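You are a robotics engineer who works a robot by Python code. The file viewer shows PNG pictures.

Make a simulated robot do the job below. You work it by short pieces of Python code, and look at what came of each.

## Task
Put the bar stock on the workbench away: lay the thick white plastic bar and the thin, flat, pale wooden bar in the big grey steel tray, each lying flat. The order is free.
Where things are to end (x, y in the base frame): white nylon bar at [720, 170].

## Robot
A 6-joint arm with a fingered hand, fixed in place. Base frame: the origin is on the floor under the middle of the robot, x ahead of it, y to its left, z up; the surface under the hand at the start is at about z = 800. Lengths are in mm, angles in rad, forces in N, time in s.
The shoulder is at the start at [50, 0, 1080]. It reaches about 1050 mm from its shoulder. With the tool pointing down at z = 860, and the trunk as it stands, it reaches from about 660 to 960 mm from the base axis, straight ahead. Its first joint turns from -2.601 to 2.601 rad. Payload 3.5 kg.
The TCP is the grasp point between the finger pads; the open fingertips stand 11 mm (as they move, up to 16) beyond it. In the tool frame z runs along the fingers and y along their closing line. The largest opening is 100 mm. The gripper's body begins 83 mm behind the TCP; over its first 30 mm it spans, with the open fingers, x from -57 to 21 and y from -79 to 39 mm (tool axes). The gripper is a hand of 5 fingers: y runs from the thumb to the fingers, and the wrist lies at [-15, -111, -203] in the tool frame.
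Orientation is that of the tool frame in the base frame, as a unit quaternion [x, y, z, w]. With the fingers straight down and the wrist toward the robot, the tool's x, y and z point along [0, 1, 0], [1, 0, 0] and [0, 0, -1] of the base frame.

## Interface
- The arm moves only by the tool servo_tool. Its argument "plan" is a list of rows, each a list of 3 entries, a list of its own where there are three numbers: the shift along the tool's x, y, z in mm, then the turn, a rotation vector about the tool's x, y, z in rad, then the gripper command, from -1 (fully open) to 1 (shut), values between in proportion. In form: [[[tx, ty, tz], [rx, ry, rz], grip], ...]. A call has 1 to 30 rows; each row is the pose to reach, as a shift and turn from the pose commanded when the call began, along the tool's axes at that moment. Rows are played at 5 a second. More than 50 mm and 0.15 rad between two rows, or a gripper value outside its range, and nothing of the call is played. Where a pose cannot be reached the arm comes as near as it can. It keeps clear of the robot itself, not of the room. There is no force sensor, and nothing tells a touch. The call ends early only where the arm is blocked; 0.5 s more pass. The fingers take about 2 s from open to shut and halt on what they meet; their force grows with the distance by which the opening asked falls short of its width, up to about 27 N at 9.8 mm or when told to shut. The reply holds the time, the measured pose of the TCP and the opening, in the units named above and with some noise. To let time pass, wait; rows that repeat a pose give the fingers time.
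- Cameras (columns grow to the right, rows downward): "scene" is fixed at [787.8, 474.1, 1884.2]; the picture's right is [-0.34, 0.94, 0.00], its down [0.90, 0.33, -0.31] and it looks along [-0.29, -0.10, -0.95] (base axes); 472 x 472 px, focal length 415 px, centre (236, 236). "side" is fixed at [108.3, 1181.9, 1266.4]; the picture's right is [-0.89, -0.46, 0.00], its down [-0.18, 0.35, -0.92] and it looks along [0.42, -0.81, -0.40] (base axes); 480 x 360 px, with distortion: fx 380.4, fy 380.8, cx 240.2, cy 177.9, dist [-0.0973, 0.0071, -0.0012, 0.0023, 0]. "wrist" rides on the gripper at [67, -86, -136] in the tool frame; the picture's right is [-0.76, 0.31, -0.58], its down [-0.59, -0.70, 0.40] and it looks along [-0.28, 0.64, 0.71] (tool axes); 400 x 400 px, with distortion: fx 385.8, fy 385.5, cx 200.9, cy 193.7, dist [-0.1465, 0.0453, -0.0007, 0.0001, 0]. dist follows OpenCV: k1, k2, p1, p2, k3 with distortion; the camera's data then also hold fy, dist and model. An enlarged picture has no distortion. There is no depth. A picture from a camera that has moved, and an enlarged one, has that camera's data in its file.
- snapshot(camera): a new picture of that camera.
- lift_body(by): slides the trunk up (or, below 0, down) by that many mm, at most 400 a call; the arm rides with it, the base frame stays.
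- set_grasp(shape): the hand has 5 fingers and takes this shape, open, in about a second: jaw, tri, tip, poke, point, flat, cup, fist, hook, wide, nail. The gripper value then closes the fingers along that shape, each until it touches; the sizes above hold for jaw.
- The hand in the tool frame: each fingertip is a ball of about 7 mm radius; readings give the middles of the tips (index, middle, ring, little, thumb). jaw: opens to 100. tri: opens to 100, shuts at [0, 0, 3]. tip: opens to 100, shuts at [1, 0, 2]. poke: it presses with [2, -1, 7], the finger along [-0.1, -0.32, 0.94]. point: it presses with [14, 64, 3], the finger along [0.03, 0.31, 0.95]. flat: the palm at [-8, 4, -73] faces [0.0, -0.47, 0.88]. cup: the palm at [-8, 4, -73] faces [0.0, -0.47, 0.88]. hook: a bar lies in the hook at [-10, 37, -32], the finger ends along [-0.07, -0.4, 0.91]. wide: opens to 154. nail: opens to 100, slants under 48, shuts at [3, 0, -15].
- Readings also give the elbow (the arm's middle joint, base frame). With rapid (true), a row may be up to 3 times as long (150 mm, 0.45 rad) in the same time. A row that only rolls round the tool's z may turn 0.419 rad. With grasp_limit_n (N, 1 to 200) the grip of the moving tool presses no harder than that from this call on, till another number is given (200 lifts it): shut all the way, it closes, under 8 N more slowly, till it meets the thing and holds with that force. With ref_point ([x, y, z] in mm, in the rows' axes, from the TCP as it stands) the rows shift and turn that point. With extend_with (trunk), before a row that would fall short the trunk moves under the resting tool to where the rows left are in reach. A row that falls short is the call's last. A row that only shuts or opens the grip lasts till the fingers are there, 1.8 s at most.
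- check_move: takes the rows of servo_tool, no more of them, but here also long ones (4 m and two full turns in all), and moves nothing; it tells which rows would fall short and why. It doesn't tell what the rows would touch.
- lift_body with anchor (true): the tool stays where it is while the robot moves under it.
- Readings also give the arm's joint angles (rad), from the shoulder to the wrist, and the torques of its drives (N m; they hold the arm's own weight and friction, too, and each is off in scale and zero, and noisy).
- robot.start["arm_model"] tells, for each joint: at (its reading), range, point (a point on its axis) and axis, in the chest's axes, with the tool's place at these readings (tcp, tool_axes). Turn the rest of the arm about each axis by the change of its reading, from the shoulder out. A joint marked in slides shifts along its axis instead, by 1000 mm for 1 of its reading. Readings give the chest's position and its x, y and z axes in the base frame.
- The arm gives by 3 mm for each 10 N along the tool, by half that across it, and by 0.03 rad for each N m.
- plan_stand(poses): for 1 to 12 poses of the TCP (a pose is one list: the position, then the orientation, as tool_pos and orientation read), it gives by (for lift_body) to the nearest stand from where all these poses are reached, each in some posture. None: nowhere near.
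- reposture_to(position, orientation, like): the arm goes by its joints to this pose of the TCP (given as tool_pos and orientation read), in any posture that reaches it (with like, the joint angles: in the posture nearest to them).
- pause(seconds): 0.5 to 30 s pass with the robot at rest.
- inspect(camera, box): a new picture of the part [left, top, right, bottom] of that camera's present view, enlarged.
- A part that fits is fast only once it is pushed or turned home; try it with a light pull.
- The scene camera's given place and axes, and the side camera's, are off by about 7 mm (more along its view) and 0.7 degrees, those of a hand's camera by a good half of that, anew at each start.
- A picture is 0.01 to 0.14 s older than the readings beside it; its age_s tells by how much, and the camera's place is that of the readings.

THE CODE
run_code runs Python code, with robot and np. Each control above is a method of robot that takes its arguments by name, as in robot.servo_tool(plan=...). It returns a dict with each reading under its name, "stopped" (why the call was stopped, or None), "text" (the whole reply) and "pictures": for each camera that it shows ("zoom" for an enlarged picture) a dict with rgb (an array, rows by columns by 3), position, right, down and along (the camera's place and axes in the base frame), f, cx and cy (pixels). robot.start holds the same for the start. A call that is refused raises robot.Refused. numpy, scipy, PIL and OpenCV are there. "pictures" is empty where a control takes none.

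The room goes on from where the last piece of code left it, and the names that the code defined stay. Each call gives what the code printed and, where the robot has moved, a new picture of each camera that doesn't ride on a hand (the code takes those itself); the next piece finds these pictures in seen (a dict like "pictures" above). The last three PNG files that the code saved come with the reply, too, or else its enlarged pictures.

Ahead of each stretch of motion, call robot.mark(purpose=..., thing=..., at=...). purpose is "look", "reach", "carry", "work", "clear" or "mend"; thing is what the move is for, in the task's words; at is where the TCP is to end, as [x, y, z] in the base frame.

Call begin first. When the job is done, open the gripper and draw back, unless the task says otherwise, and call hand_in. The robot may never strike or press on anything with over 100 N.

Request:
begin()

```text
The code runs in /workdir/runs/start0.
time: 0.0
tool_pos: [740.5, 51.7, 1057.4]
orientation: [0.707, 0.707, 0.0, 0.0]
opening: 100.1
shape: jaw
fingertips: [[6.5, 55.3, 0.2], [-10.7, 57.4, 4.1], [-27.7, 57.4, 0.5], [-42.6, 52.9, -20.6], [0.1, -58.8, 3.4]]
joint angles: [-0.063, 1.871, 0.0, 0.127, -0.04, -1.227, 0.063]
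joint torques: [-0.17, 16.45, -0.1, 8.2, 0.3, 0.9, 0.46]
elbow: [531.8, 33.6, 1229.2]
trunk travel left (down, up): [-575.0, 135.0]
chest position: [-0.6, 1.1, 1079.4]
chest axes: [[1.0, 0.0004, 0.0005], [-0.0004, 1.0, -0.0008], [-0.0005, 0.0008, 1.0]]
at 0 s; pictures: scene, side
```

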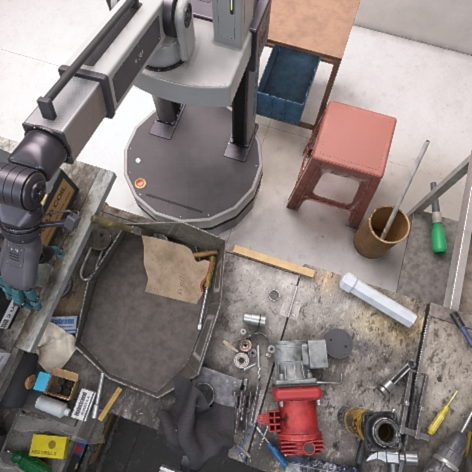

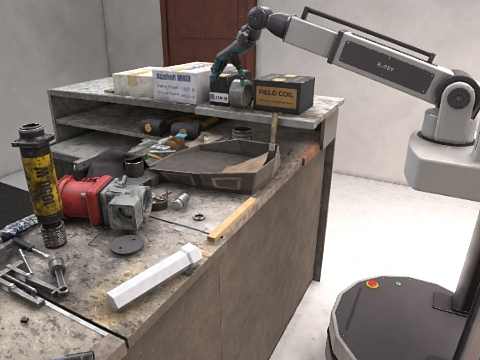

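```python
print(robot.start.keys())
for k,v in robot.start.items():
    if k!='pictures': print(k, v)
for c,p in robot.start['pictures'].items():
    print(c,{k:(v if k!='rgb' else v.shape) for k,v in p.items()})
r1=robot.inspect(camera='scene',box=[60,200,260,420])
r2=robot.inspect(camera='scene',box=[215,215,335,335])
r3=robot.inspect(camera='scene',box=[320,240,440,360])
for r in (r1,r2,r3): print(r['text'])
```

```text
dict_keys(['stopped', 'text', 'time', 'tool_pos', 'orientation', 'opening', 'shape', 'fingertips', 'joint angles', 'joint torques', 'elbow', 'trunk travel left (down, up)', 'chest position', 'chest axes', 'pictures', 'arm_model'])
stopped None
text time: 0.0
tool_pos: [740.5, 51.7, 1057.4]
orientation: [0.707, 0.707, 0.0, 0.0]
opening: 100.1
shape: jaw
fingertips: [[6.5, 55.3, 0.2], [-10.7, 57.4, 4.1], [-27.7, 57.4, 0.5], [-42.6, 52.9, -20.6], [0.1, -58.8, 3.4]]
joint angles: [-0.063, 1.871, 0.0, 0.127, -0.04, -1.227, 0.063]
joint torques: [-0.17, 16.45, -0.1, 8.2, 0.3, 0.9, 0.46]
elbow: [531.8, 33.6, 1229.2]
trunk travel left (down, up): [-575.0, 135.0]
chest position: [-0.6, 1.1, 1079.4]
chest axes: [[1.0, 0.0004, 0.0005], [-0.0004, 1.0, -0.0008], [-0.0005, 0.0008, 1.0]]
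time 0.0
tool_pos [740.5, 51.7, 1057.4]
orientation [0.707, 0.707, 0.0, 0.0]
opening 100.1
shape jaw
fingertips [[6.5, 55.3, 0.2], [-10.7, 57.4, 4.1], [-27.7, 57.4, 0.5], [-42.6, 52.9, -20.6], [0.1, -58.8, 3.4]]
joint angles [-0.063, 1.871, 0.0, 0.127, -0.04, -1.227, 0.063]
joint torques [-0.17, 16.45, -0.1, 8.2, 0.3, 0.9, 0.46]
elbow [531.8, 33.6, 1229.2]
trunk travel left (down, up) [-575.0, 135.0]
chest position [-0.6, 1.1, 1079.4]
chest axes [[1.0, 0.0004, 0.0005], [-0.0004, 1.0, -0.0008], [-0.0005, 0.0008, 1.0]]
arm_model {'at': [-0.06301, 1.87152, 0.0, 0.12828, -0.03997, -1.22714, 0.06353], 'range': [[-2.56563, 2.56563], [0.66323, 2.40855], [0.0, 0.0], [0.0, 0.33161], [-2.86234, 2.86234], [-2.00713, 2.00713], [-3.00197, 3.00197]], 'point': [[50.5, -0.7, -129.7], [50.6, -0.8, 0.3], [393.8, 20.8, 106.8], [535.1, 29.7, 150.6], [535.1, 29.7, 150.6], [630.4, 35.7, 180.2], [669.5, 35.7, 128.3]], 'axis': [[-0.0005, 0.0008, -1.0], [0.063, -0.998, -0.0008], [0.0, 0.0, 0.0], [0.9534, 0.06, 0.2958], [0.9534, 0.06, 0.2958], [0.0512, -0.998, 0.0374], [0.6013, 0.0009, -0.799]], 'slides': [False, False, False, True, False, False, False], 'tcp': [741.5, 50.9, -22.8], 'tool_axes': [[-0.0004, 1.0, 0.0008], [1.0, 0.0004, -0.0006], [-0.0006, 0.0008, -1.0]]}
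scene {'position': array([ 787.8,  474.1, 1884.2]), 'right': array([-0.3413,  0.9399,  0.    ]), 'down': array([ 0.8951,  0.3251, -0.3051]), 'along': array([-0.2867, -0.1041, -0.9523]), 'f': 415.4, 'cx': 236.0, 'cy': 236.0, 'age_s': 0.072, 'rgb': (472, 472, 3)}
wrist {'position': array([ 655.4,  119. , 1194.3]), 'right': array([ 0.3062, -0.7569,  0.5773]), 'down': array([-0.7027, -0.5888, -0.3993]), 'along': array([ 0.6422, -0.2835, -0.7122]), 'f': 385.8, 'cx': 200.9, 'cy': 193.7, 'fy': 385.5, 'dist': array([-1.465e-01,  4.530e-02, -7.000e-04,  1.000e-04,  0.000e+00]), 'model': 'radial', 'age_s': 0.098, 'rgb': (400, 400, 3)}
side {'position': array([ 108.3, 1181.9, 1266.4]), 'right': array([-0.8883, -0.4593,  0.    ]), 'down': array([-0.1829,  0.3536, -0.9173]), 'along': array([ 0.4214, -0.8148, -0.3981]), 'f': 380.4, 'cx': 240.2, 'cy': 177.9, 'fy': 380.8, 'dist': array([-0.0973,  0.0071, -0.0012,  0.0023,  0.    ]), 'model': 'radial', 'age_s': 0.071, 'rgb': (360, 480, 3)}
2.15 times; it has an f, cx and cy of its own
3.93 times; it has an f, cx and cy of its own
3.93 times; it has an f, cx and cy of its own
at 0 s; pictures: 002_zoom.png, 003_zoom.png, 004_zoom.png
```

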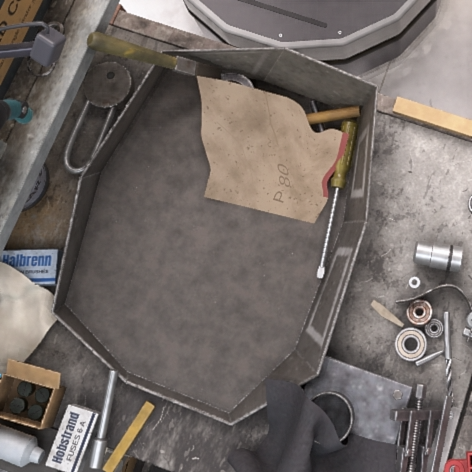

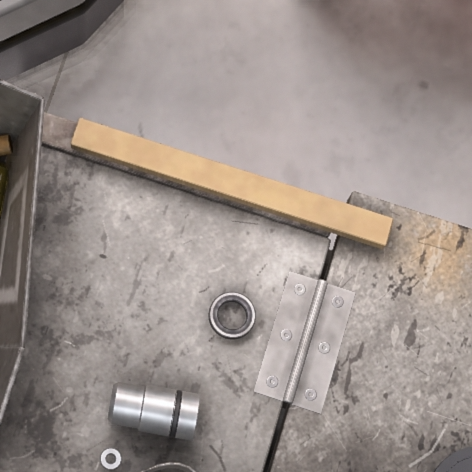

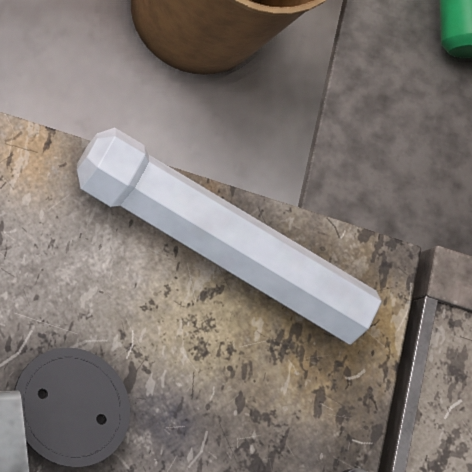

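```python
S1=r1['pictures']['zoom'];S2=r2['pictures']['zoom'];S3=r3['pictures']['zoom']
s1=robot.inspect(camera='side',box=[95,225,215,315])['pictures']['zoom']
s2=robot.inspect(camera='side',box=[175,175,275,250])['pictures']['zoom']
s3=robot.inspect(camera='side',box=[135,95,305,222])['pictures']['zoom']
for p in (S1,S2,S3,s1,s2,s3): print({k:(v if k!='rgb' else v.shape) for k,v in p.items()})
```

```text
{'position': array([ 787.8,  474.1, 1884.2]), 'right': array([-0.3413,  0.9399,  0.    ]), 'down': array([ 0.8951,  0.3251, -0.3051]), 'along': array([-0.2867, -0.1041, -0.9523]), 'f': 891.3, 'cx': 399.1, 'cy': 77.2, 'age_s': 0.072, 'rgb': (472, 472, 3)}
{'position': array([ 787.8,  474.1, 1884.2]), 'right': array([-0.3413,  0.9399,  0.    ]), 'down': array([ 0.8951,  0.3251, -0.3051]), 'along': array([-0.2867, -0.1041, -0.9523]), 'f': 1634.0, 'cx': 82.6, 'cy': 82.6, 'age_s': 0.072, 'rgb': (472, 472, 3)}
{'position': array([ 787.8,  474.1, 1884.2]), 'right': array([-0.3413,  0.9399,  0.    ]), 'down': array([ 0.8951,  0.3251, -0.3051]), 'along': array([-0.2867, -0.1041, -0.9523]), 'f': 1634.0, 'cx': -330.4, 'cy': -15.7, 'age_s': 0.072, 'rgb': (472, 472, 3)}
{'position': array([ 108.3, 1181.9, 1266.4]), 'right': array([-0.8883, -0.4593,  0.    ]), 'down': array([-0.1829,  0.3536, -0.9173]), 'along': array([ 0.4214, -0.8148, -0.3981]), 'f': 1446.6, 'cx': 573.3, 'cy': -179.5, 'age_s': 0.071, 'rgb': (358, 480, 3)}
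{'position': array([ 108.3, 1181.9, 1266.4]), 'right': array([-0.8883, -0.4593,  0.    ]), 'down': array([-0.1829,  0.3536, -0.9173]), 'along': array([ 0.4214, -0.8148, -0.3981]), 'f': 1806.0, 'cx': 313.2, 'cy': 13.7, 'age_s': 0.071, 'rgb': (358, 480, 3)}
{'position': array([ 108.3, 1181.9, 1266.4]), 'right': array([-0.8883, -0.4593,  0.    ]), 'down': array([-0.1829,  0.3536, -0.9173]), 'along': array([ 0.4214, -0.8148, -0.3981]), 'f': 1062.4, 'cx': 298.0, 'cy': 234.0, 'age_s': 0.071, 'rgb': (358, 480, 3)}
at 0 s; pictures: 005_zoom.png, 006_zoom.png, 007_zoom.png
```

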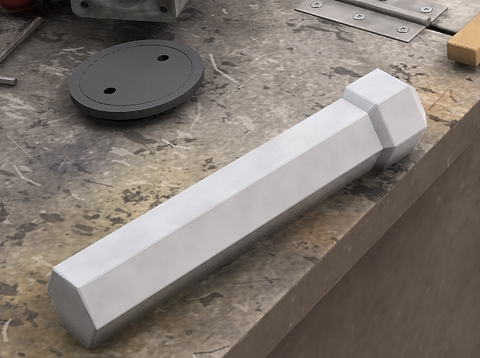

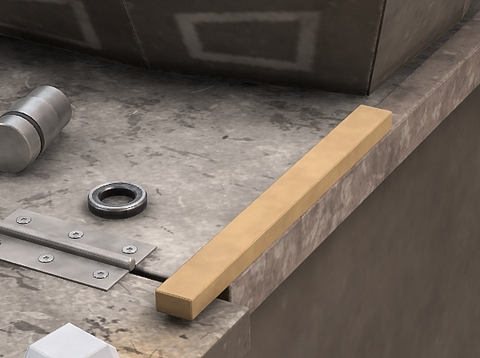

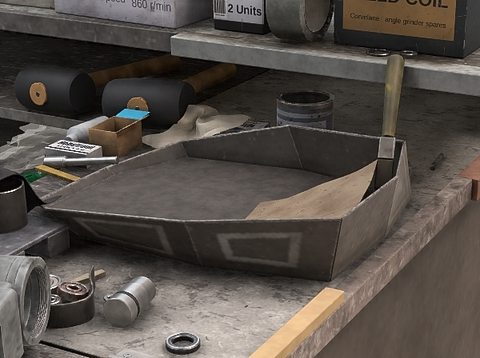

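```python
import cv2
from PIL import Image
from scipy.spatial.transform import Rotation as Rot
np.set_printoptions(precision=1,suppress=True)
def ray(p,u,v):
    if 'dist' in p and p.get('dist') is not None:
        K=np.array([[p['f'],0,p['cx']],[0,p.get('fy',p['f']),p['cy']],[0,0,1.]])
        x,y=cv2.undistortPoints(np.array([[[u,v]]],float),K,np.array(p['dist']))[0,0]
    else:
        x=(u-p['cx'])/p['f'];y=(v-p['cy'])/p['f']
    d=x*np.array(p['right'])+y*np.array(p['down'])+np.array(p['along'])
    return np.array(p['position'],float),d/np.linalg.norm(d)
def onz(p,u,v,z):
    o,d=ray(p,u,v);return o+d*(z-o[2])/d[2]
def tri(*obs):
    A=np.zeros((3,3));b=np.zeros(3);rs=[ray(*o) for o in obs]
    for o,d in rs:
        M=np.eye(3)-np.outer(d,d);A+=M;b+=M@o
    X=np.linalg.solve(A,b)
    return X,[round(float(np.linalg.norm(np.cross(X-o,d))),1) for o,d in rs]
def proj(p,X):
    X=np.atleast_2d(X)-np.array(p['position'])
    c=np.stack([X@p['right'],X@p['down'],X@p['along']],1)
    x=c[:,0]/c[:,2];y=c[:,1]/c[:,2]
    if p.get('dist') is not None:
        k1,k2,p1,p2,k3=p['dist'];r=x*x+y*y;f=1+k1*r+k2*r*r+k3*r**3
        x,y=x*f+2*p1*x*y+p2*(r+2*x*x),y*f+p1*(r+2*y*y)+2*p2*x*y
    return np.stack([x*p['f']+p['cx'],y*p.get('fy',p['f'])+p['cy']],1)
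print('wood')
for a,b in [((81,118),(392,111)),((71,146),(361,105)),((392,216),(192,299)),((386,245),(156,290))]:
    print(tri((S2,*a),(s2,*b)))
print('white')
for a,b in [((379,302),(79,288)),((366,327),(53,268)),((117,138),(411,87)),((99,167),(378,68))]:
    print(tri((S3,*a),(s1,*b)))
print('tray')
for a,b in [((376,87),(341,218)),((366,228),(183,221)),((318,374),(44,208)),((283,48),(403,141)),((80,177),(288,126)),((54,314),(181,141))]:
    print(tri((S1,*a),(s3,*b)))
print('ring',tri((S2,232,314),(s2,117,194)))
robot.inspect(camera='scene',box=[60,360,160,460])
robot.inspect(camera='scene',box=[130,210,240,340])
robot.inspect(camera='wrist',box=[0,0,400,400])
```

```text
wood
(array([486.7, 362.7, 814.8]), [3.9, 3.9])
(array([506.7, 362.6, 813.8]), [4.6, 4.6])
(array([482.7, 582.5, 818.2]), [1.9, 1.9])
(array([502.2, 583.9, 818. ]), [2.8, 2.8])
white
(array([517.4, 850.8, 841.5]), [2.3, 2.3])
(array([535.9, 846.7, 841.8]), [1.9, 1.9])
(array([471.9, 666.7, 845.9]), [3.3, 3.3])
(array([495.3, 660.9, 847.2]), [2.6, 2.6])
tray
(array([502.1, 340.4, 878.7]), [4.1, 4.1])
(array([656.7, 383.8, 861.6]), [7.7, 7.7])
(array([825. , 389.9, 847.2]), [6.2, 6.2])
(array([497.2, 223.9, 918.1]), [13.1, 13.1])
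(array([715.5,  48.5, 855.3]), [6.3, 6.3])
(array([865.7,  74.4, 819.8]), [10.1, 10.1])
ring (array([578.3, 502. , 808.1]), [3.6, 3.6])
at 0 s; pictures: 008_zoom.png, 009_zoom.png, 010_zoom.png
```

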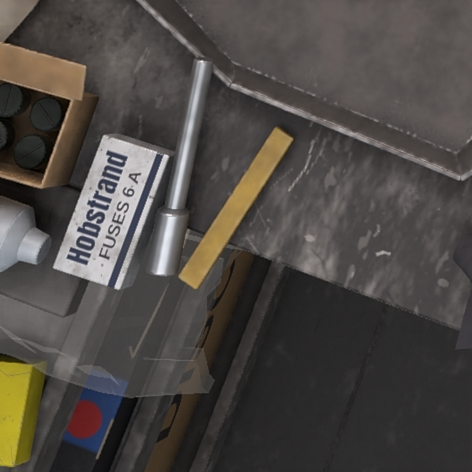

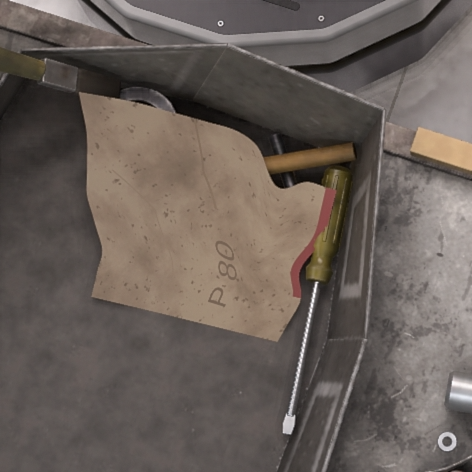

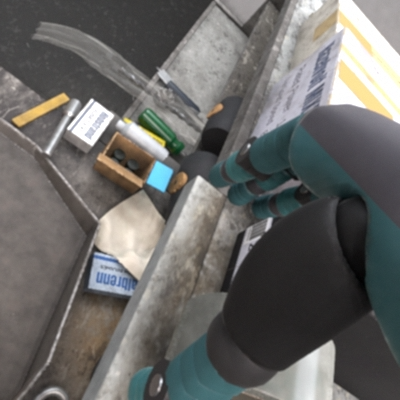

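```python
def mosaic(cam,x0,x1,y0,y1,step=80):
    out=[]
    for y in range(y0,y1,step-8):
        for x in range(x0,x1,step-8):
            W,H=(472,472) if cam=='scene' else (480,360)
            sx=step; sy=step if cam=='scene' else step*3//4
            xx=min(x,W-sx); yy=min(y,H-sy)
            out.append(robot.inspect(camera=cam,box=[xx,yy,xx+sx,yy+sy])['pictures']['zoom'])
    return out
tiles=mosaic('scene',0,440,150,440,100)
def ortho(tiles,z,xr,yr,s=1.0,grid=50):
    xs=np.arange(xr[0],xr[1],1/s);ys=np.arange(yr[0],yr[1],1/s)
    Y,X=np.meshgrid(ys,xs)
    P=np.stack([X.ravel(),Y.ravel(),np.full(X.size,z)],1)
    img=np.zeros(X.shape+(3,),np.uint8)
    for t in tiles:
        uv=proj(t,P).astype(np.float32);h,w=t['rgb'].shape[:2]
        u=uv[:,0].reshape(X.shape);v=uv[:,1].reshape(X.shape)
        m=(u>1)&(u<w-2)&(v>1)&(v<h-2)
        im=cv2.remap(np.ascontiguousarray(t['rgb']),u,v,cv2.INTER_LINEAR)
        img[m]=im[m]
    if grid:
        ov=img.copy()
        for x in range(int(np.ceil(xr[0]/grid))*grid,xr[1],grid):
            r=int((x-xr[0])*s);cv2.line(ov,(0,r),(img.shape[1],r),(0,255,255),1);cv2.putText(img,str(x),(2,r-2),0,0.4,(255,255,0),1)
        for y in range(int(np.ceil(yr[0]/grid))*grid,yr[1],grid):
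            c=int((y-yr[0])*s);cv2.line(ov,(c,0),(c,img.shape[0]),(0,255,255),1);cv2.putText(img,str(y),(c+2,12),0,0.4,(255,255,0),1)
        img=cv2.addWeighted(img,0.75,ov,0.25,0)
    return img
Image.fromarray(ortho(tiles,805,(420,950),(-50,950),1.3)).save('map.png')
Image.fromarray(ortho(tiles,805,(440,920),(-30,450),2)).save('map2.png')
```

```text
at 0 s; pictures: map.png, map2.png
```

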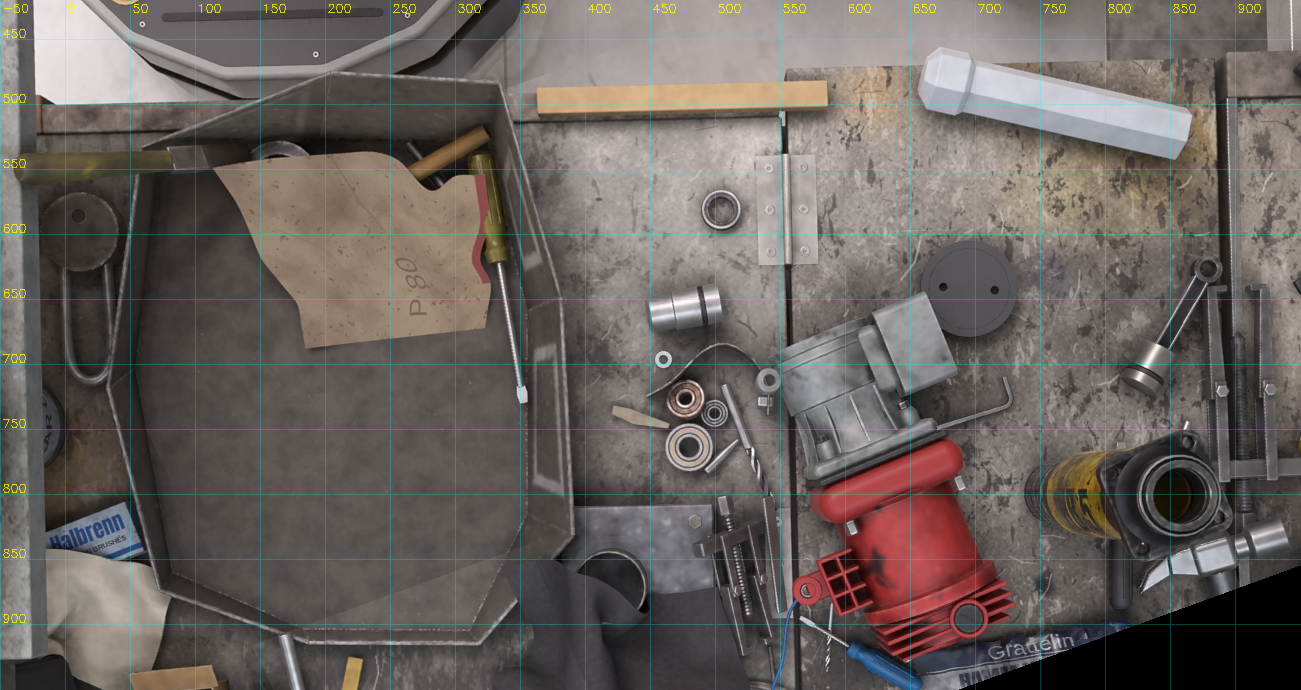

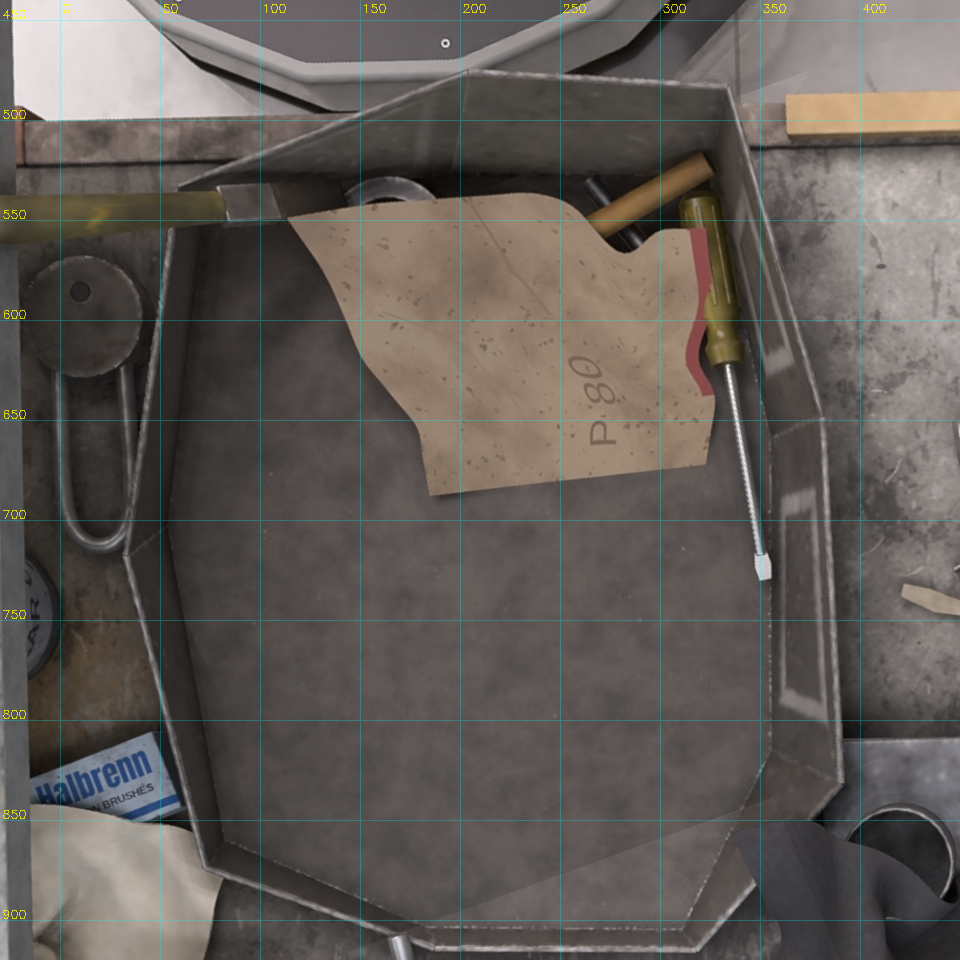

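```python
R0=Rot.from_quat([0.70710678,0.70710678,0,0])
def ori(theta=0,lean=0,pitch=0):
    # theta: deg, bar direction (sin,cos); lean: deg about closing line (wrist toward -x tool); pitch about tool x
    return Rot.from_euler('z',-theta,degrees=True)*R0*Rot.from_euler('y',lean,degrees=True)*Rot.from_euler('x',pitch,degrees=True)
cmd={'p':np.array([740.7,51.8,1057.2]),'R':R0}
def row(p,R,g):
    return [list(map(float,cmd['R'].inv().apply(np.array(p)-cmd['p']))),list(map(float,(cmd['R'].inv()*R).as_rotvec())),float(g)]
def wrist(p,R): return np.array(p)+R.apply([-15,-111,-203])
for nm,p,R in [('wood',[495,473,815],ori(-1)),('woodplace',[825,212,818],ori(0)),
               ('white0',[503,750,822],ori(13)),('white8',[503,750,822],ori(13,8)),('white12',[503,750,822],ori(13,12)),('white16',[503,750,822],ori(13,16)),
               ('whiteplace',[720,170,825],ori(30,12))]:
    w=wrist(p,R)
    print(nm,w,np.linalg.norm(w-[50,0,1080]))
    print('   ',robot.check_move(plan=[row(p,R,0)])['text'])
sA=robot.inspect(camera='side',box=[190,0,350,120])['pictures']['zoom']
SA=robot.inspect(camera='scene',box=[0,160,180,380])['pictures']['zoom']
```

```text
wood [ 384.3  456.1 1018. ] 568.8423240554584
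    every row is in reach
fingertips at the last pose, as now bent (base frame): [[550.0, 480.0, 815.0], [552.0, 463.0, 811.0], [553.0, 446.0, 815.0], [549.0, 431.0, 836.0], [437.0, 472.0, 812.0]]
woodplace [ 714.  197. 1021.] 695.1158176879591
    every row is in reach
fingertips at the last pose, as now bent (base frame): [[880.0, 218.0, 818.0], [882.0, 201.0, 814.0], [882.0, 184.0, 818.0], [878.0, 169.0, 839.0], [767.0, 212.0, 815.0]]
white0 [ 391.5  760.4 1025. ] 835.3235536765742
    would fall short: row 1 (row 1: joint 3 at its end (1 is at the shoulder); short by 25.0 mm and 0.017 rad; no clear posture reaches the last pose from here; it does with the tool turned by [0.506, -0.122, 0.0] rad about the base axes; with extend_with the robot looks for a place from which the rows are in reach)
fingertips at the last pose, as now bent (base frame): [[558.0, 743.0, 822.0], [556.0, 726.0, 818.0], [552.0, 710.0, 822.0], [545.0, 696.0, 843.0], [446.0, 763.0, 819.0]]
white8 [ 385.1  733.  1020.9] 808.1182727934633
    every row is in reach
fingertips at the last pose, as now bent (base frame): [[558.0, 743.0, 823.0], [556.0, 727.0, 817.0], [552.0, 710.0, 818.0], [544.0, 694.0, 837.0], [447.0, 763.0, 819.0]]
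white12 [ 382.1  719.5 1017.4] 794.9347237180276
    every row is in reach
fingertips at the last pose, as now bent (base frame): [[558.0, 743.0, 823.0], [556.0, 727.0, 816.0], [552.0, 710.0, 816.0], [544.0, 693.0, 834.0], [447.0, 763.0, 819.0]]
white16 [ 379.   706.4 1013. ] 782.1381574533816
    every row is in reach
fingertips at the last pose, as now bent (base frame): [[558.0, 743.0, 824.0], [556.0, 728.0, 815.0], [552.0, 711.0, 814.0], [544.0, 692.0, 830.0], [447.0, 764.0, 819.0]]
whiteplace [ 595.4  176.2 1020.4] 576.284737040037
    every row is in reach
fingertips at the last pose, as now bent (base frame): [[771.0, 147.0, 826.0], [765.0, 133.0, 819.0], [756.0, 118.0, 819.0], [743.0, 103.0, 837.0], [670.0, 199.0, 822.0]]
at 0 s; pictures: scene, side, 038_zoom.png, 039_zoom.png
```

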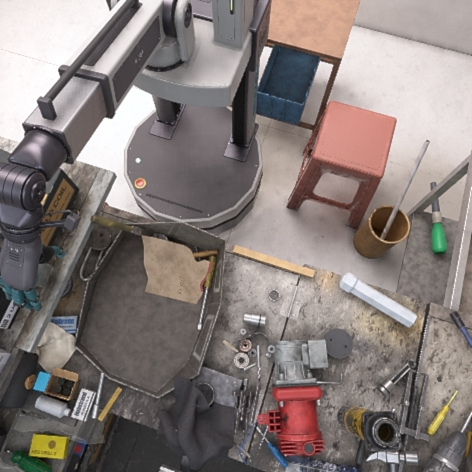

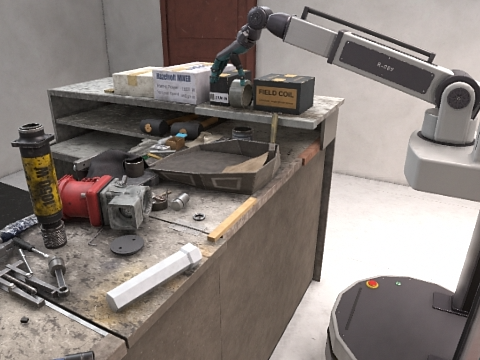

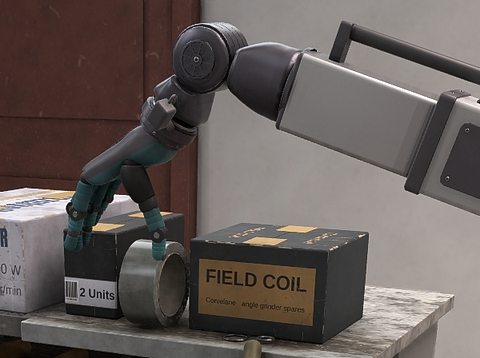

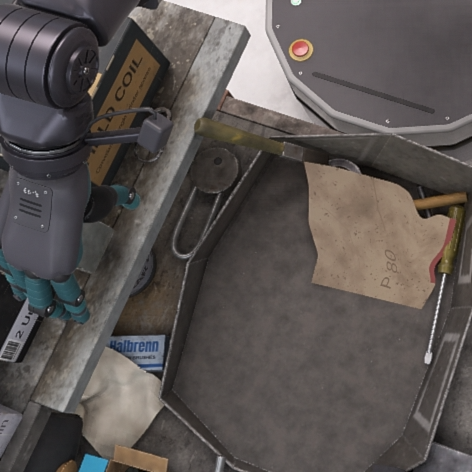

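```python
def tips(r): return np.array(r['tool_pos'])+Rot.from_quat(r['orientation']).apply(np.array(r['fingertips']))
T=tips(robot.start);print(T)
print('pred SA',proj(SA,T));print('pred sA',proj(sA,T))
print('thumb',tri((SA,133,201),(sA,159,252)));print('index',tri((SA,84,316),(sA,71,245)))
print('chisel top',tri((SA,197,125),(s3,396,56)))
print('shelf corner',tri((SA,247,27),(s3,172,36)))
for z in (940,960,980): print(z,onz(SA,247,27,z),onz(SA,72,405,z),onz(sA,22,320,z),onz(s3,172,36,z),onz(s3,479,66,z))
def show(p,pts,name,k=2,col=(255,0,0),r=None):
    im=cv2.resize(p['rgb'],None,fx=k,fy=k,interpolation=cv2.INTER_CUBIC)
    for X in np.atleast_2d(pts):
        u,v=proj(p,X)[0]
        rr=2 if r is None else int(round(k*r*p['f']/((X-p['position'])@p['along'])))
        cv2.circle(im,(int(round((u)*k)),int(round((v)*k))),rr,col,1)
    Image.fromarray(im).save(name)
a=robot.inspect(camera='side',box=[200,50,280,110])['pictures']['zoom']
b=robot.inspect(camera='scene',box=[0,235,80,315])['pictures']['zoom']
show(a,T,'a.png',r=7);show(b,T,'b.png',r=7)
W0=robot.snapshot(camera='wrist')['pictures']['wrist'];show(W0,T,'c.png',r=7)
```

```text
[[ 795.8   58.2 1057.2]
 [ 797.9   41.  1053.3]
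 [ 797.9   24.  1056.9]
 [ 793.4    9.1 1078. ]
 [ 681.7   51.8 1054. ]]
pred SA [[ 82.9 296.8]
 [ 67.3 293.3]
 [ 49.3 286.5]
 [ 26.  272.3]
 [134.6 184.8]]
pred sA [[ 71.8 243.8]
 [ 77.9 244.9]
 [ 85.  239.8]
 [ 94.1 220.5]
 [160.6 253.3]]
thumb (array([ 690.8,   52.7, 1052.6]), [7.0, 7.0])
index (array([ 804.9,   60.5, 1053.3]), [8.1, 8.1])
chisel top (array([578.6,  31.9, 956.8]), [5.9, 5.9])
shelf corner (array([ 620. ,  214.6, 1092.9]), [139.9, 139.9])
940 [449.9  28.8 940. ] [899.6  41.9 940. ] [918.1 -10.4 940. ] [914.2  -5.4 940. ] [494.  -42.2 940. ]
960 [457.1  38.2 960. ] [897.2  51.  960. ] [868.4  62.7 960. ] [864.8  67.4 960. ] [470.3  32.8 960. ]
980 [464.3  47.6 980. ] [894.8  60.2 980. ] [818.8 135.7 980. ] [815.5 140.1 980. ] [446.7 107.8 980. ]
at 0 s; pictures: a.png, b.png, c.png
```

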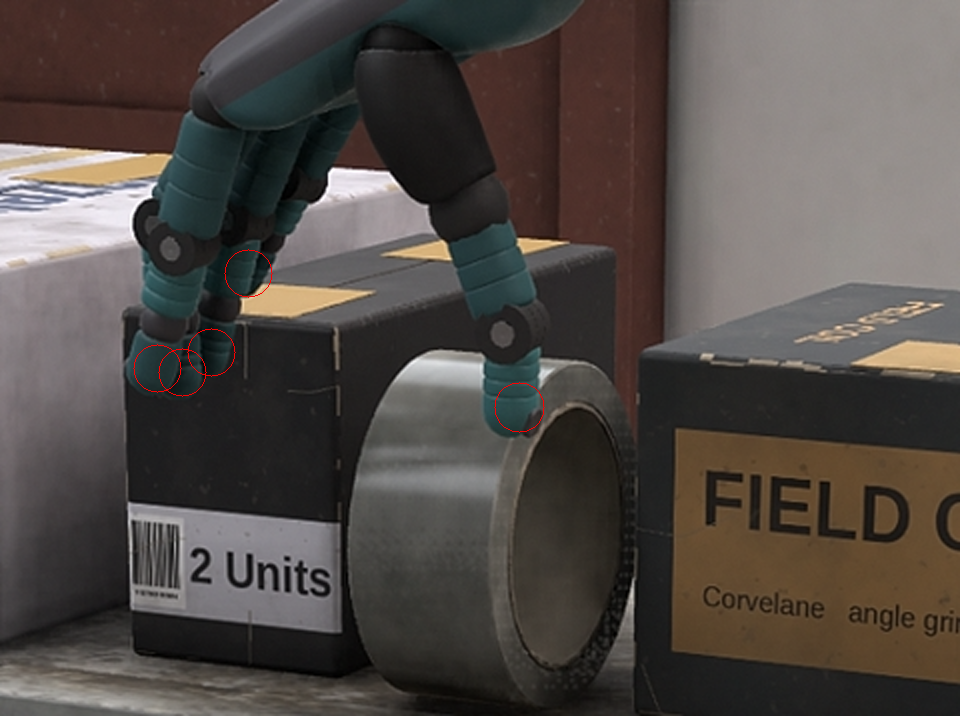

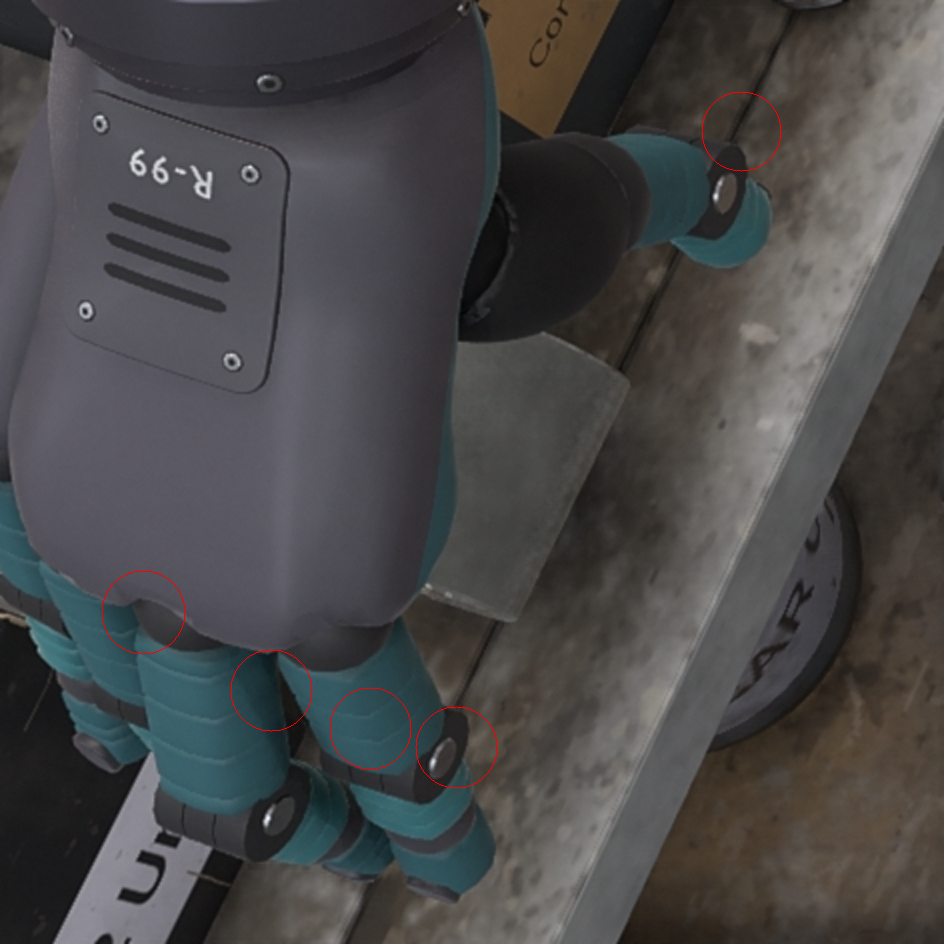

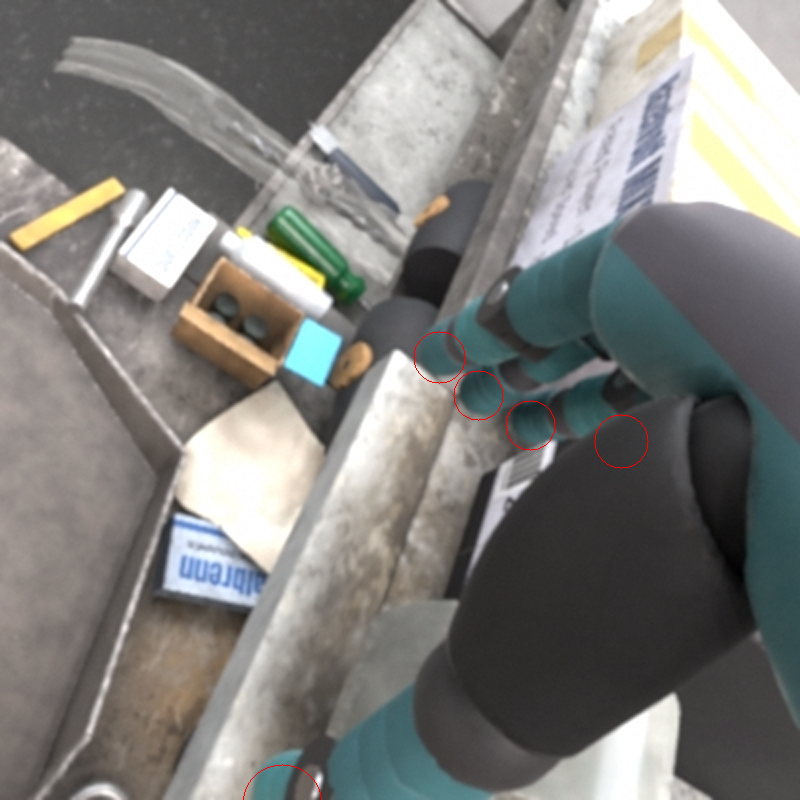

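```python
from scipy.optimize import least_squares
def kind(p):
    q=np.array(p['position'])
    if np.linalg.norm(q-[787.8,474.1,1884.2])<1: return 0
    if np.linalg.norm(q-[108.3,1181.9,1266.4])<1: return 1
    return 2
CAL=np.zeros((3,6))
def cor(p,cal=None):
    c=(CAL if cal is None else cal)[kind(p)]
    M=np.stack([p['right'],p['down'],p['along']],1)
    M2=M@Rot.from_rotvec(c[3:]/1000).as_matrix()
    q=dict(p);q['position']=np.array(p['position'])+M@c[:3];q['right'],q['down'],q['along']=M2.T
    return q
OBS={};KNOWN={}
def add(name,*obs,known=None):
    OBS.setdefault(name,[]).extend(obs)
    if known is not None: KNOWN[name]=np.array(known,float)
def ba(verbose=True):
    global CAL,PTS
    names=list(OBS)
    X0=[KNOWN[n] if n in KNOWN else tri(*[(cor(o[0]),o[1],o[2]) for o in OBS[n]])[0] for n in names]
    sig=np.array([[5,5,9,8,8,8],[5,5,9,8,8,8],[2.5,2.5,4,4.5,4.5,4.5]])
    def res(x,det=False):
        cal=x[:18].reshape(3,6);P=x[18:].reshape(-1,3);r=[(cal/sig).ravel()];d={}
        for n,X in zip(names,P):
            if n in KNOWN: r.append((X-KNOWN[n])/0.7)
            for o in OBS[n]:
                p=cor(o[0],cal);e=(proj(p,X)[0]-[o[1],o[2]])*((X-p['position'])@p['along'])/p['f']
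                r.append(e/(o[3] if len(o)>3 else 0.9));d.setdefault(n,[]).append(round(float(np.linalg.norm(e)),1))
        return d if det else np.concatenate(r)
    s=least_squares(res,np.concatenate([CAL.ravel(),np.ravel(X0)]),loss='soft_l1',f_scale=1.5)
    CAL=s.x[:18].reshape(3,6);PTS=dict(zip(names,s.x[18:].reshape(-1,3)))
    C=np.linalg.inv(s.jac.T@s.jac);sd=np.sqrt(np.diag(C))[18:].reshape(-1,3)
    if verbose:
        print(CAL);d=res(s.x,True)
        for n,q in zip(names,sd): print(n,PTS[n],'sd',q,d[n])
add('th0',(a,512/2,411/2),(b,728/2,222/2,1.5),(W0,286/2,797/2,1.5),known=T[4])
add('ix0',(a,153/2,367/2),(b,450/2,855/2,1.5),(W0,440/2,352/2),known=T[0])
add('rg0',(a,210/2,352/2),(W0,532/2,423/2),known=T[2])
add('md0',(W0,479/2,393/2),known=T[1])
for i,(u,v) in enumerate([((81,118),(392,111)),((71,146),(361,105)),((392,216),(192,299)),((386,245),(156,290))]): add('wood%d'%i,(S2,*u),(s2,*v))
for i,(u,v) in enumerate([((379,302),(79,288)),((366,327),(53,268)),((117,138),(411,87)),((99,167),(378,68))]): add('white%d'%i,(S3,*u),(s1,*v))
add('ring',(S2,232,314),(s2,117,194))
add('h1',(S2,338,301),(s2,101,274));add('h2',(S2,310,394),(s2,-1,240,5));add('h3',(S2,299,289),(s2,130,250));add('h4',(S2,272,382),(s2,23,220));add('h5',(S2,286,335),(s2,76,235));add('h6',(S2,323,347),(s2,46,258))
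del OBS['h2']
add('d1',(S3,42,394),(s1,163,58));add('d2',(S3,101,419),(s1,110,90))
add('trA',(S1,376,87),(s3,341,218));add('trB',(S1,366,228),(s3,183,221))
add('trC',(S1,80,177),(s3,288,126),(W0,90/2,738/2,2));add('trD',(S1,54,314),(s3,181,141,2),(W0,186/2,449/2,2))
add('chisel',(SA,197,125,2),(s3,396,56,2))
add('shelfc',(SA,72,405,2),(s3,172,36,2),(W0,393/2,350/2,2))
add('brass',(S1,150,403,2),(W0,14/2,242/2,2))
ba()
```

```text
[[-1.4 -5.7  5.6  4.7  1.5 16.2]
 [ 1.6  0.7 -3.8  0.4  1.2 -5.7]
 [-0.2  0.6 -0.1 -1.1 -1.  -0.4]]
th0 [ 682.    51.8 1053.9] sd [0.6 0.6 0.6] [0.4, 0.3, 0.4]
ix0 [ 796.    58.3 1057.4] sd [0.6 0.6 0.6] [0.4, 0.8, 0.2]
rg0 [ 797.7   23.9 1057. ] sd [0.6 0.6 0.6] [0.4, 0.1]
md0 [ 797.8   41.  1053.2] sd [0.7 0.6 0.6] [0.3]
wood0 [479.7 360.9 816.7] sd [2.3 2.5 2.3] [0.1, 0.1]
wood1 [499.8 360.5 815.4] sd [2.2 2.5 2.3] [0.5, 0.5]
wood2 [477.6 579.6 817.3] sd [2.9 3.4 2.7] [0.9, 0.9]
wood3 [497.2 580.8 816.9] sd [2.8 3.3 2.7] [0.2, 0.2]
white0 [515.1 847.7 836.9] sd [3.6 4.5 3.4] [0.1, 0.1]
white1 [533.6 843.5 837. ] sd [3.6 4.5 3.4] [0.5, 0.6]
white2 [467.7 663.8 844.2] sd [3.1 3.7 2.9] [0.9, 1.0]
white3 [491.1 657.8 845.3] sd [3.  3.7 2.8] [0.0, 0.0]
ring [572.5 498.5 807.3] sd [2.4 2.9 2.5] [0.3, 0.3]
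h1 [540.4 562.5 803. ] sd [2.7 3.2 2.7] [0.2, 0.2]
h3 [540.9 535.7 802.2] sd [2.6 3.1 2.6] [0.2, 0.2]
h4 [605.4 536.6 802.2] sd [2.5 3.  2.6] [0.0, 0.0]
h5 [573.  536.3 802.2] sd [2.6 3.1 2.6] [0.0, 0.0]
h6 [572.9 561.8 802.5] sd [2.6 3.2 2.7] [0.3, 0.4]
d1 [635.6 665.9 812.5] sd [2.9 3.6 2.9] [0.2, 0.3]
d2 [638.4 705.  813.2] sd [3.  3.8 3.1] [0.3, 0.3]
trA [495.3 338.9 880.8] sd [2.  2.3 2.1] [0.0, 0.0]
trB [650.2 380.7 862.2] sd [2.6 2.4 2.1] [2.5, 2.9]
trC [705.4  47.4 858.8] sd [1.3 1.5 1.8] [0.9, 1.0, 0.9]
trD [857.1  71.6 821.7] sd [1.7 1.7 2.7] [0.4, 3.4, 1.3]
chisel [569.3  33.4 961.8] sd [1.9 2.6 2.5] [0.4, 0.4]
shelfc [882.9  37.1 952.5] sd [2.1 2.3 2.4] [1.7, 1.1, 3.5]
brass [910.8 213.  807. ] sd [2.8 2.1 5.3] [0.8, 0.8]
at 0 s; pictures: none, as the robot has not moved
```

```python
from scipy.spatial.transform import Slerp
from scipy.interpolate import splprep, splev
cmd['g']=-1.0
def ease(t): return t*t*(3-2*t)
def plan_path(way,Rend=None,gend=None,step=42,n=None,rspan=(0,1),gspan=(0,1),bez=True):
    P=np.array([cmd['p']]+[np.array(w,float) for w in way])
    t=np.linspace(0,1,400)
    if bez:
        from math import comb
        k=len(P)-1
        C=sum(comb(k,i)*((1-t)**(k-i)*t**i)[:,None]*P[i] for i in range(k+1))
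    else:
        tck,_=splprep(P.T,s=0,k=min(3,len(P)-1));C=np.array(splev(t,tck)).T
    s=np.r_[0,np.cumsum(np.linalg.norm(np.diff(C,axis=0),axis=1))];L=s[-1]
    Rend=cmd['R'] if Rend is None else Rend;gend=cmd['g'] if gend is None else gend
    sl=Slerp([0,1],Rot.concatenate([cmd['R'],Rend]))
    def prof(n):
        v=np.minimum(np.minimum(np.arange(1,n+1)/3.0,np.arange(n,0,-1)/4.0),1);return np.cumsum(v)/v.sum()
    if n is None:
        n=2
        while np.diff(np.r_[0,prof(n)]).max()*L>step: n+=1
    out=[]
    for f in prof(n):
        p=np.array([np.interp(f*L,s,C[:,i]) for i in range(3)])
        fr=float(np.clip((f-rspan[0])/(rspan[1]-rspan[0]),0,1));fg=float(np.clip((f-gspan[0])/(gspan[1]-gspan[0]),0,1))
        out.append((p,sl(ease(fr)),cmd['g']+(gend-cmd['g'])*fg))
    return out
def rows(pl): return [row(*x) for x in pl]
def go(pl,**kw):
    r=robot.servo_tool(plan=rows(pl),**kw)
    if r['stopped'] is None:
        cmd['p'],cmd['R'],cmd['g']=np.array(pl[-1][0],float),pl[-1][1],pl[-1][2]
    else: print('STOPPED',r['stopped'])
    print(r['text']);print('cmd',cmd['p'],'err',np.array(r['tool_pos'])-cmd['p'],np.degrees((Rot.from_quat(r['orientation'])*cmd['R'].inv()).as_rotvec()))
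    return r
def G(op): return 1-2*op/100
pl=plan_path([[640,260,1057],[488.5,470.5,985],[488.5,470.5,872]],ori(-0.6),G(55),step=46,gspan=(0.2,0.9))
for p,R,g in pl: print(p,round(g,2))
ck=robot.check_move(plan=rows(pl))['text'];print(ck)
if ck.startswith('every row'):
    robot.mark(purpose='reach',thing='thin flat pale wooden bar',at=[488.5,470.5,815])
    print(robot.set_grasp(shape='tri')['text'])
    r=go(pl)
    W1=robot.snapshot(camera='wrist')['pictures']['wrist'];T1=tips(r);show(cor(W1),T1,'c.png',r=7)
```

```text
[ 734.2   65.1 1057.1] -1.0
[ 720.9   91.6 1056.3] -1.0
[ 700.2  131.  1053.7] -1.0
[ 678.9  169.8 1049.4] -0.95
[ 657.   208.2 1043.5] -0.85
[ 634.7  245.9 1035.8] -0.74
[ 612.2  283.1 1026.2] -0.64
[ 589.4  319.5 1014.5] -0.54
[ 566.7  355.  1000.1] -0.43
[544.3 389.1 982.5] -0.33
[522.8 421.2 960.4] -0.23
[503.5 449.2 931.8] -0.13
[492.8 464.5 904.3] -0.1
[489.  469.8 883.1] -0.1
[488.5 470.5 872. ] -0.1
every row is in reach
fingertips at the last pose, as now bent (base frame): [[543.0, 477.0, 872.0], [546.0, 460.0, 868.0], [546.0, 443.0, 872.0], [542.0, 428.0, 893.0], [431.0, 470.0, 869.0]]
time: 0.9
tool_pos: [740.3, 51.2, 1057.5]
orientation: [0.707, 0.707, 0.0, 0.001]
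opening: 99.6
shape: tri
fingertips: [[9.1, 55.2, 0.2], [-9.4, 57.6, 4.7], [-24.0, -15.0, -34.9], [-34.9, -12.6, -40.6], [0.1, -58.8, 3.4]]
joint angles: [-0.063, 1.871, 0.0, 0.127, -0.04, -1.227, 0.065]
joint torques: [-0.57, 16.66, -0.68, 8.47, 0.28, 0.79, 0.36]
elbow: [531.8, 33.6, 1229.2]
trunk travel left (down, up): [-575.0, 135.0]
chest position: [-0.6, 1.1, 1079.4]
chest axes: [[1.0, 0.0, 0.0006], [0.0, 1.0, -0.0008], [-0.0006, 0.0008, 1.0]]
time: 5.0
tool_pos: [489.0, 469.4, 873.3]
orientation: [0.705, 0.709, 0.001, 0.0]
opening: 54.8
shape: tri
fingertips: [[8.9, 34.3, 3.8], [-8.0, 34.6, 4.6], [-24.0, -16.5, -41.0], [-32.9, -15.6, -49.4], [0.1, -34.9, 3.1]]
joint angles: [-0.941, 1.566, 0.0, 0.079, -0.548, -1.197, 1.044]
joint torques: [0.09, 15.64, -0.19, -0.63, -0.26, 0.38, 0.39]
elbow: [319.6, 370.9, 1075.6]
joints allow a turn about the tool's z of: [1.396, -2.967]
trunk travel left (down, up): [-575.0, 135.0]
chest position: [-1.4, 2.2, 1080.5]
chest axes: [[1.0, 0.0, 0.0011], [0.0, 1.0, -0.0017], [-0.0011, 0.0017, 1.0]]
cmd [488.5 470.5 872. ] err [ 0.5 -1.1  1.3] [ 0.1 -0.1 -0.3]
at 5 s; pictures: scene, side, c.png
```

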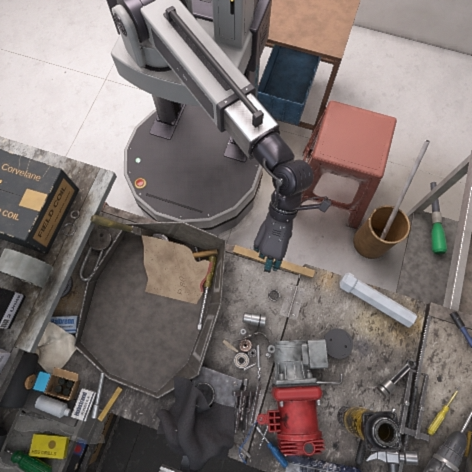

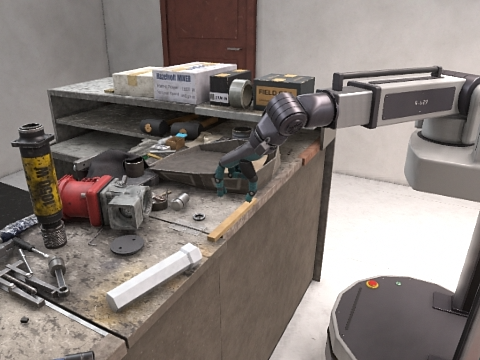

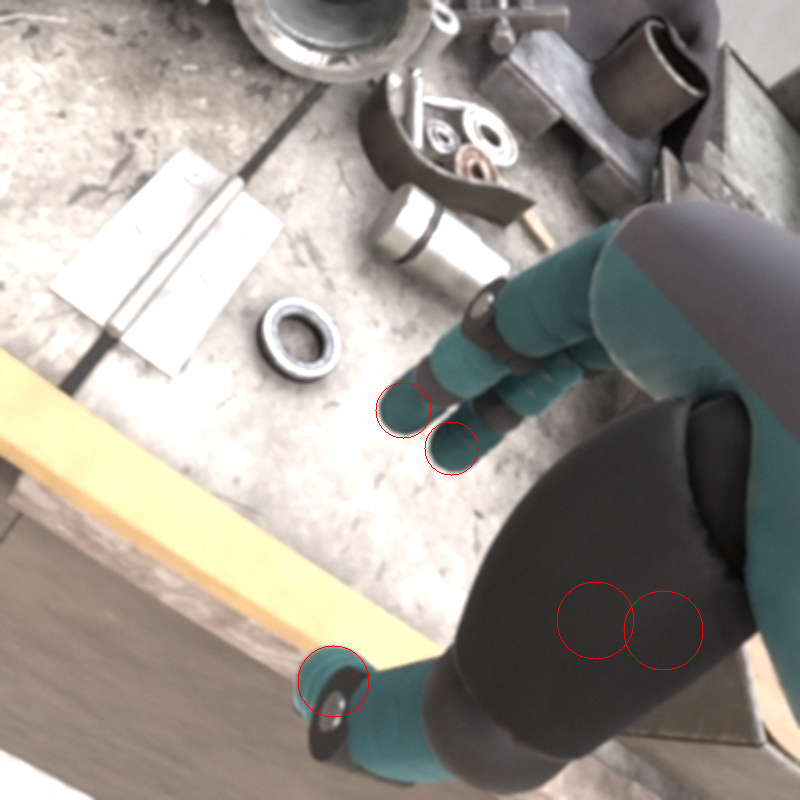

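```python
a1=robot.inspect(camera='side',box=[190,165,280,245])['pictures']['zoom']
b1=robot.inspect(camera='scene',box=[230,228,320,318])['pictures']['zoom']
w1=robot.inspect(camera='wrist',box=[0,50,260,310])['pictures']['zoom']
wp=[PTS[k] for k in ('wood0','wood1','wood2','wood3','ring','h1','h3','h4','h5','h6')]
def show2(p,balls,pts,name,k=2,lines=()):
    p=cor(p);im=cv2.resize(p['rgb'],None,fx=k,fy=k,interpolation=cv2.INTER_CUBIC)
    for X in balls:
        u,v=proj(p,X)[0];cv2.circle(im,(int(round(u*k)),int(round(v*k))),int(round(k*7*p['f']/((X-p['position'])@p['along']))),(255,0,0),1)
    for X in pts:
        u,v=proj(p,X)[0]
        if abs(u)<5000 and abs(v)<5000: cv2.circle(im,(int(round(u*k)),int(round(v*k))),3,(0,0,255),1)
    for A,B in lines:
        L=np.linspace(A,B,30);L=L[(L-p['position'])@p['along']>30];uv=proj(p,L)*k
        uv=uv[(np.abs(uv)<2000).all(1)]
        if len(uv)>1: cv2.polylines(im,[np.round(uv).astype(np.int32)],False,(0,0,255),1)
    Image.fromarray(im).save(name)
ln=[(PTS['wood0'],PTS['wood2']),(PTS['wood1'],PTS['wood3'])]
show2(a1,T1[[0,1,4]],wp,'a.png');show2(b1,T1[[0,1,4]],wp,'b.png');show2(w1,T1[[0,1,4]],wp,'c.png',lines=ln)
print(a1['rgb'].shape,b1['rgb'].shape,w1['rgb'].shape)
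```

```text
(358, 480, 3) (472, 472, 3) (400, 400, 3)
at 5 s; pictures: a.png, b.png, c.png
```

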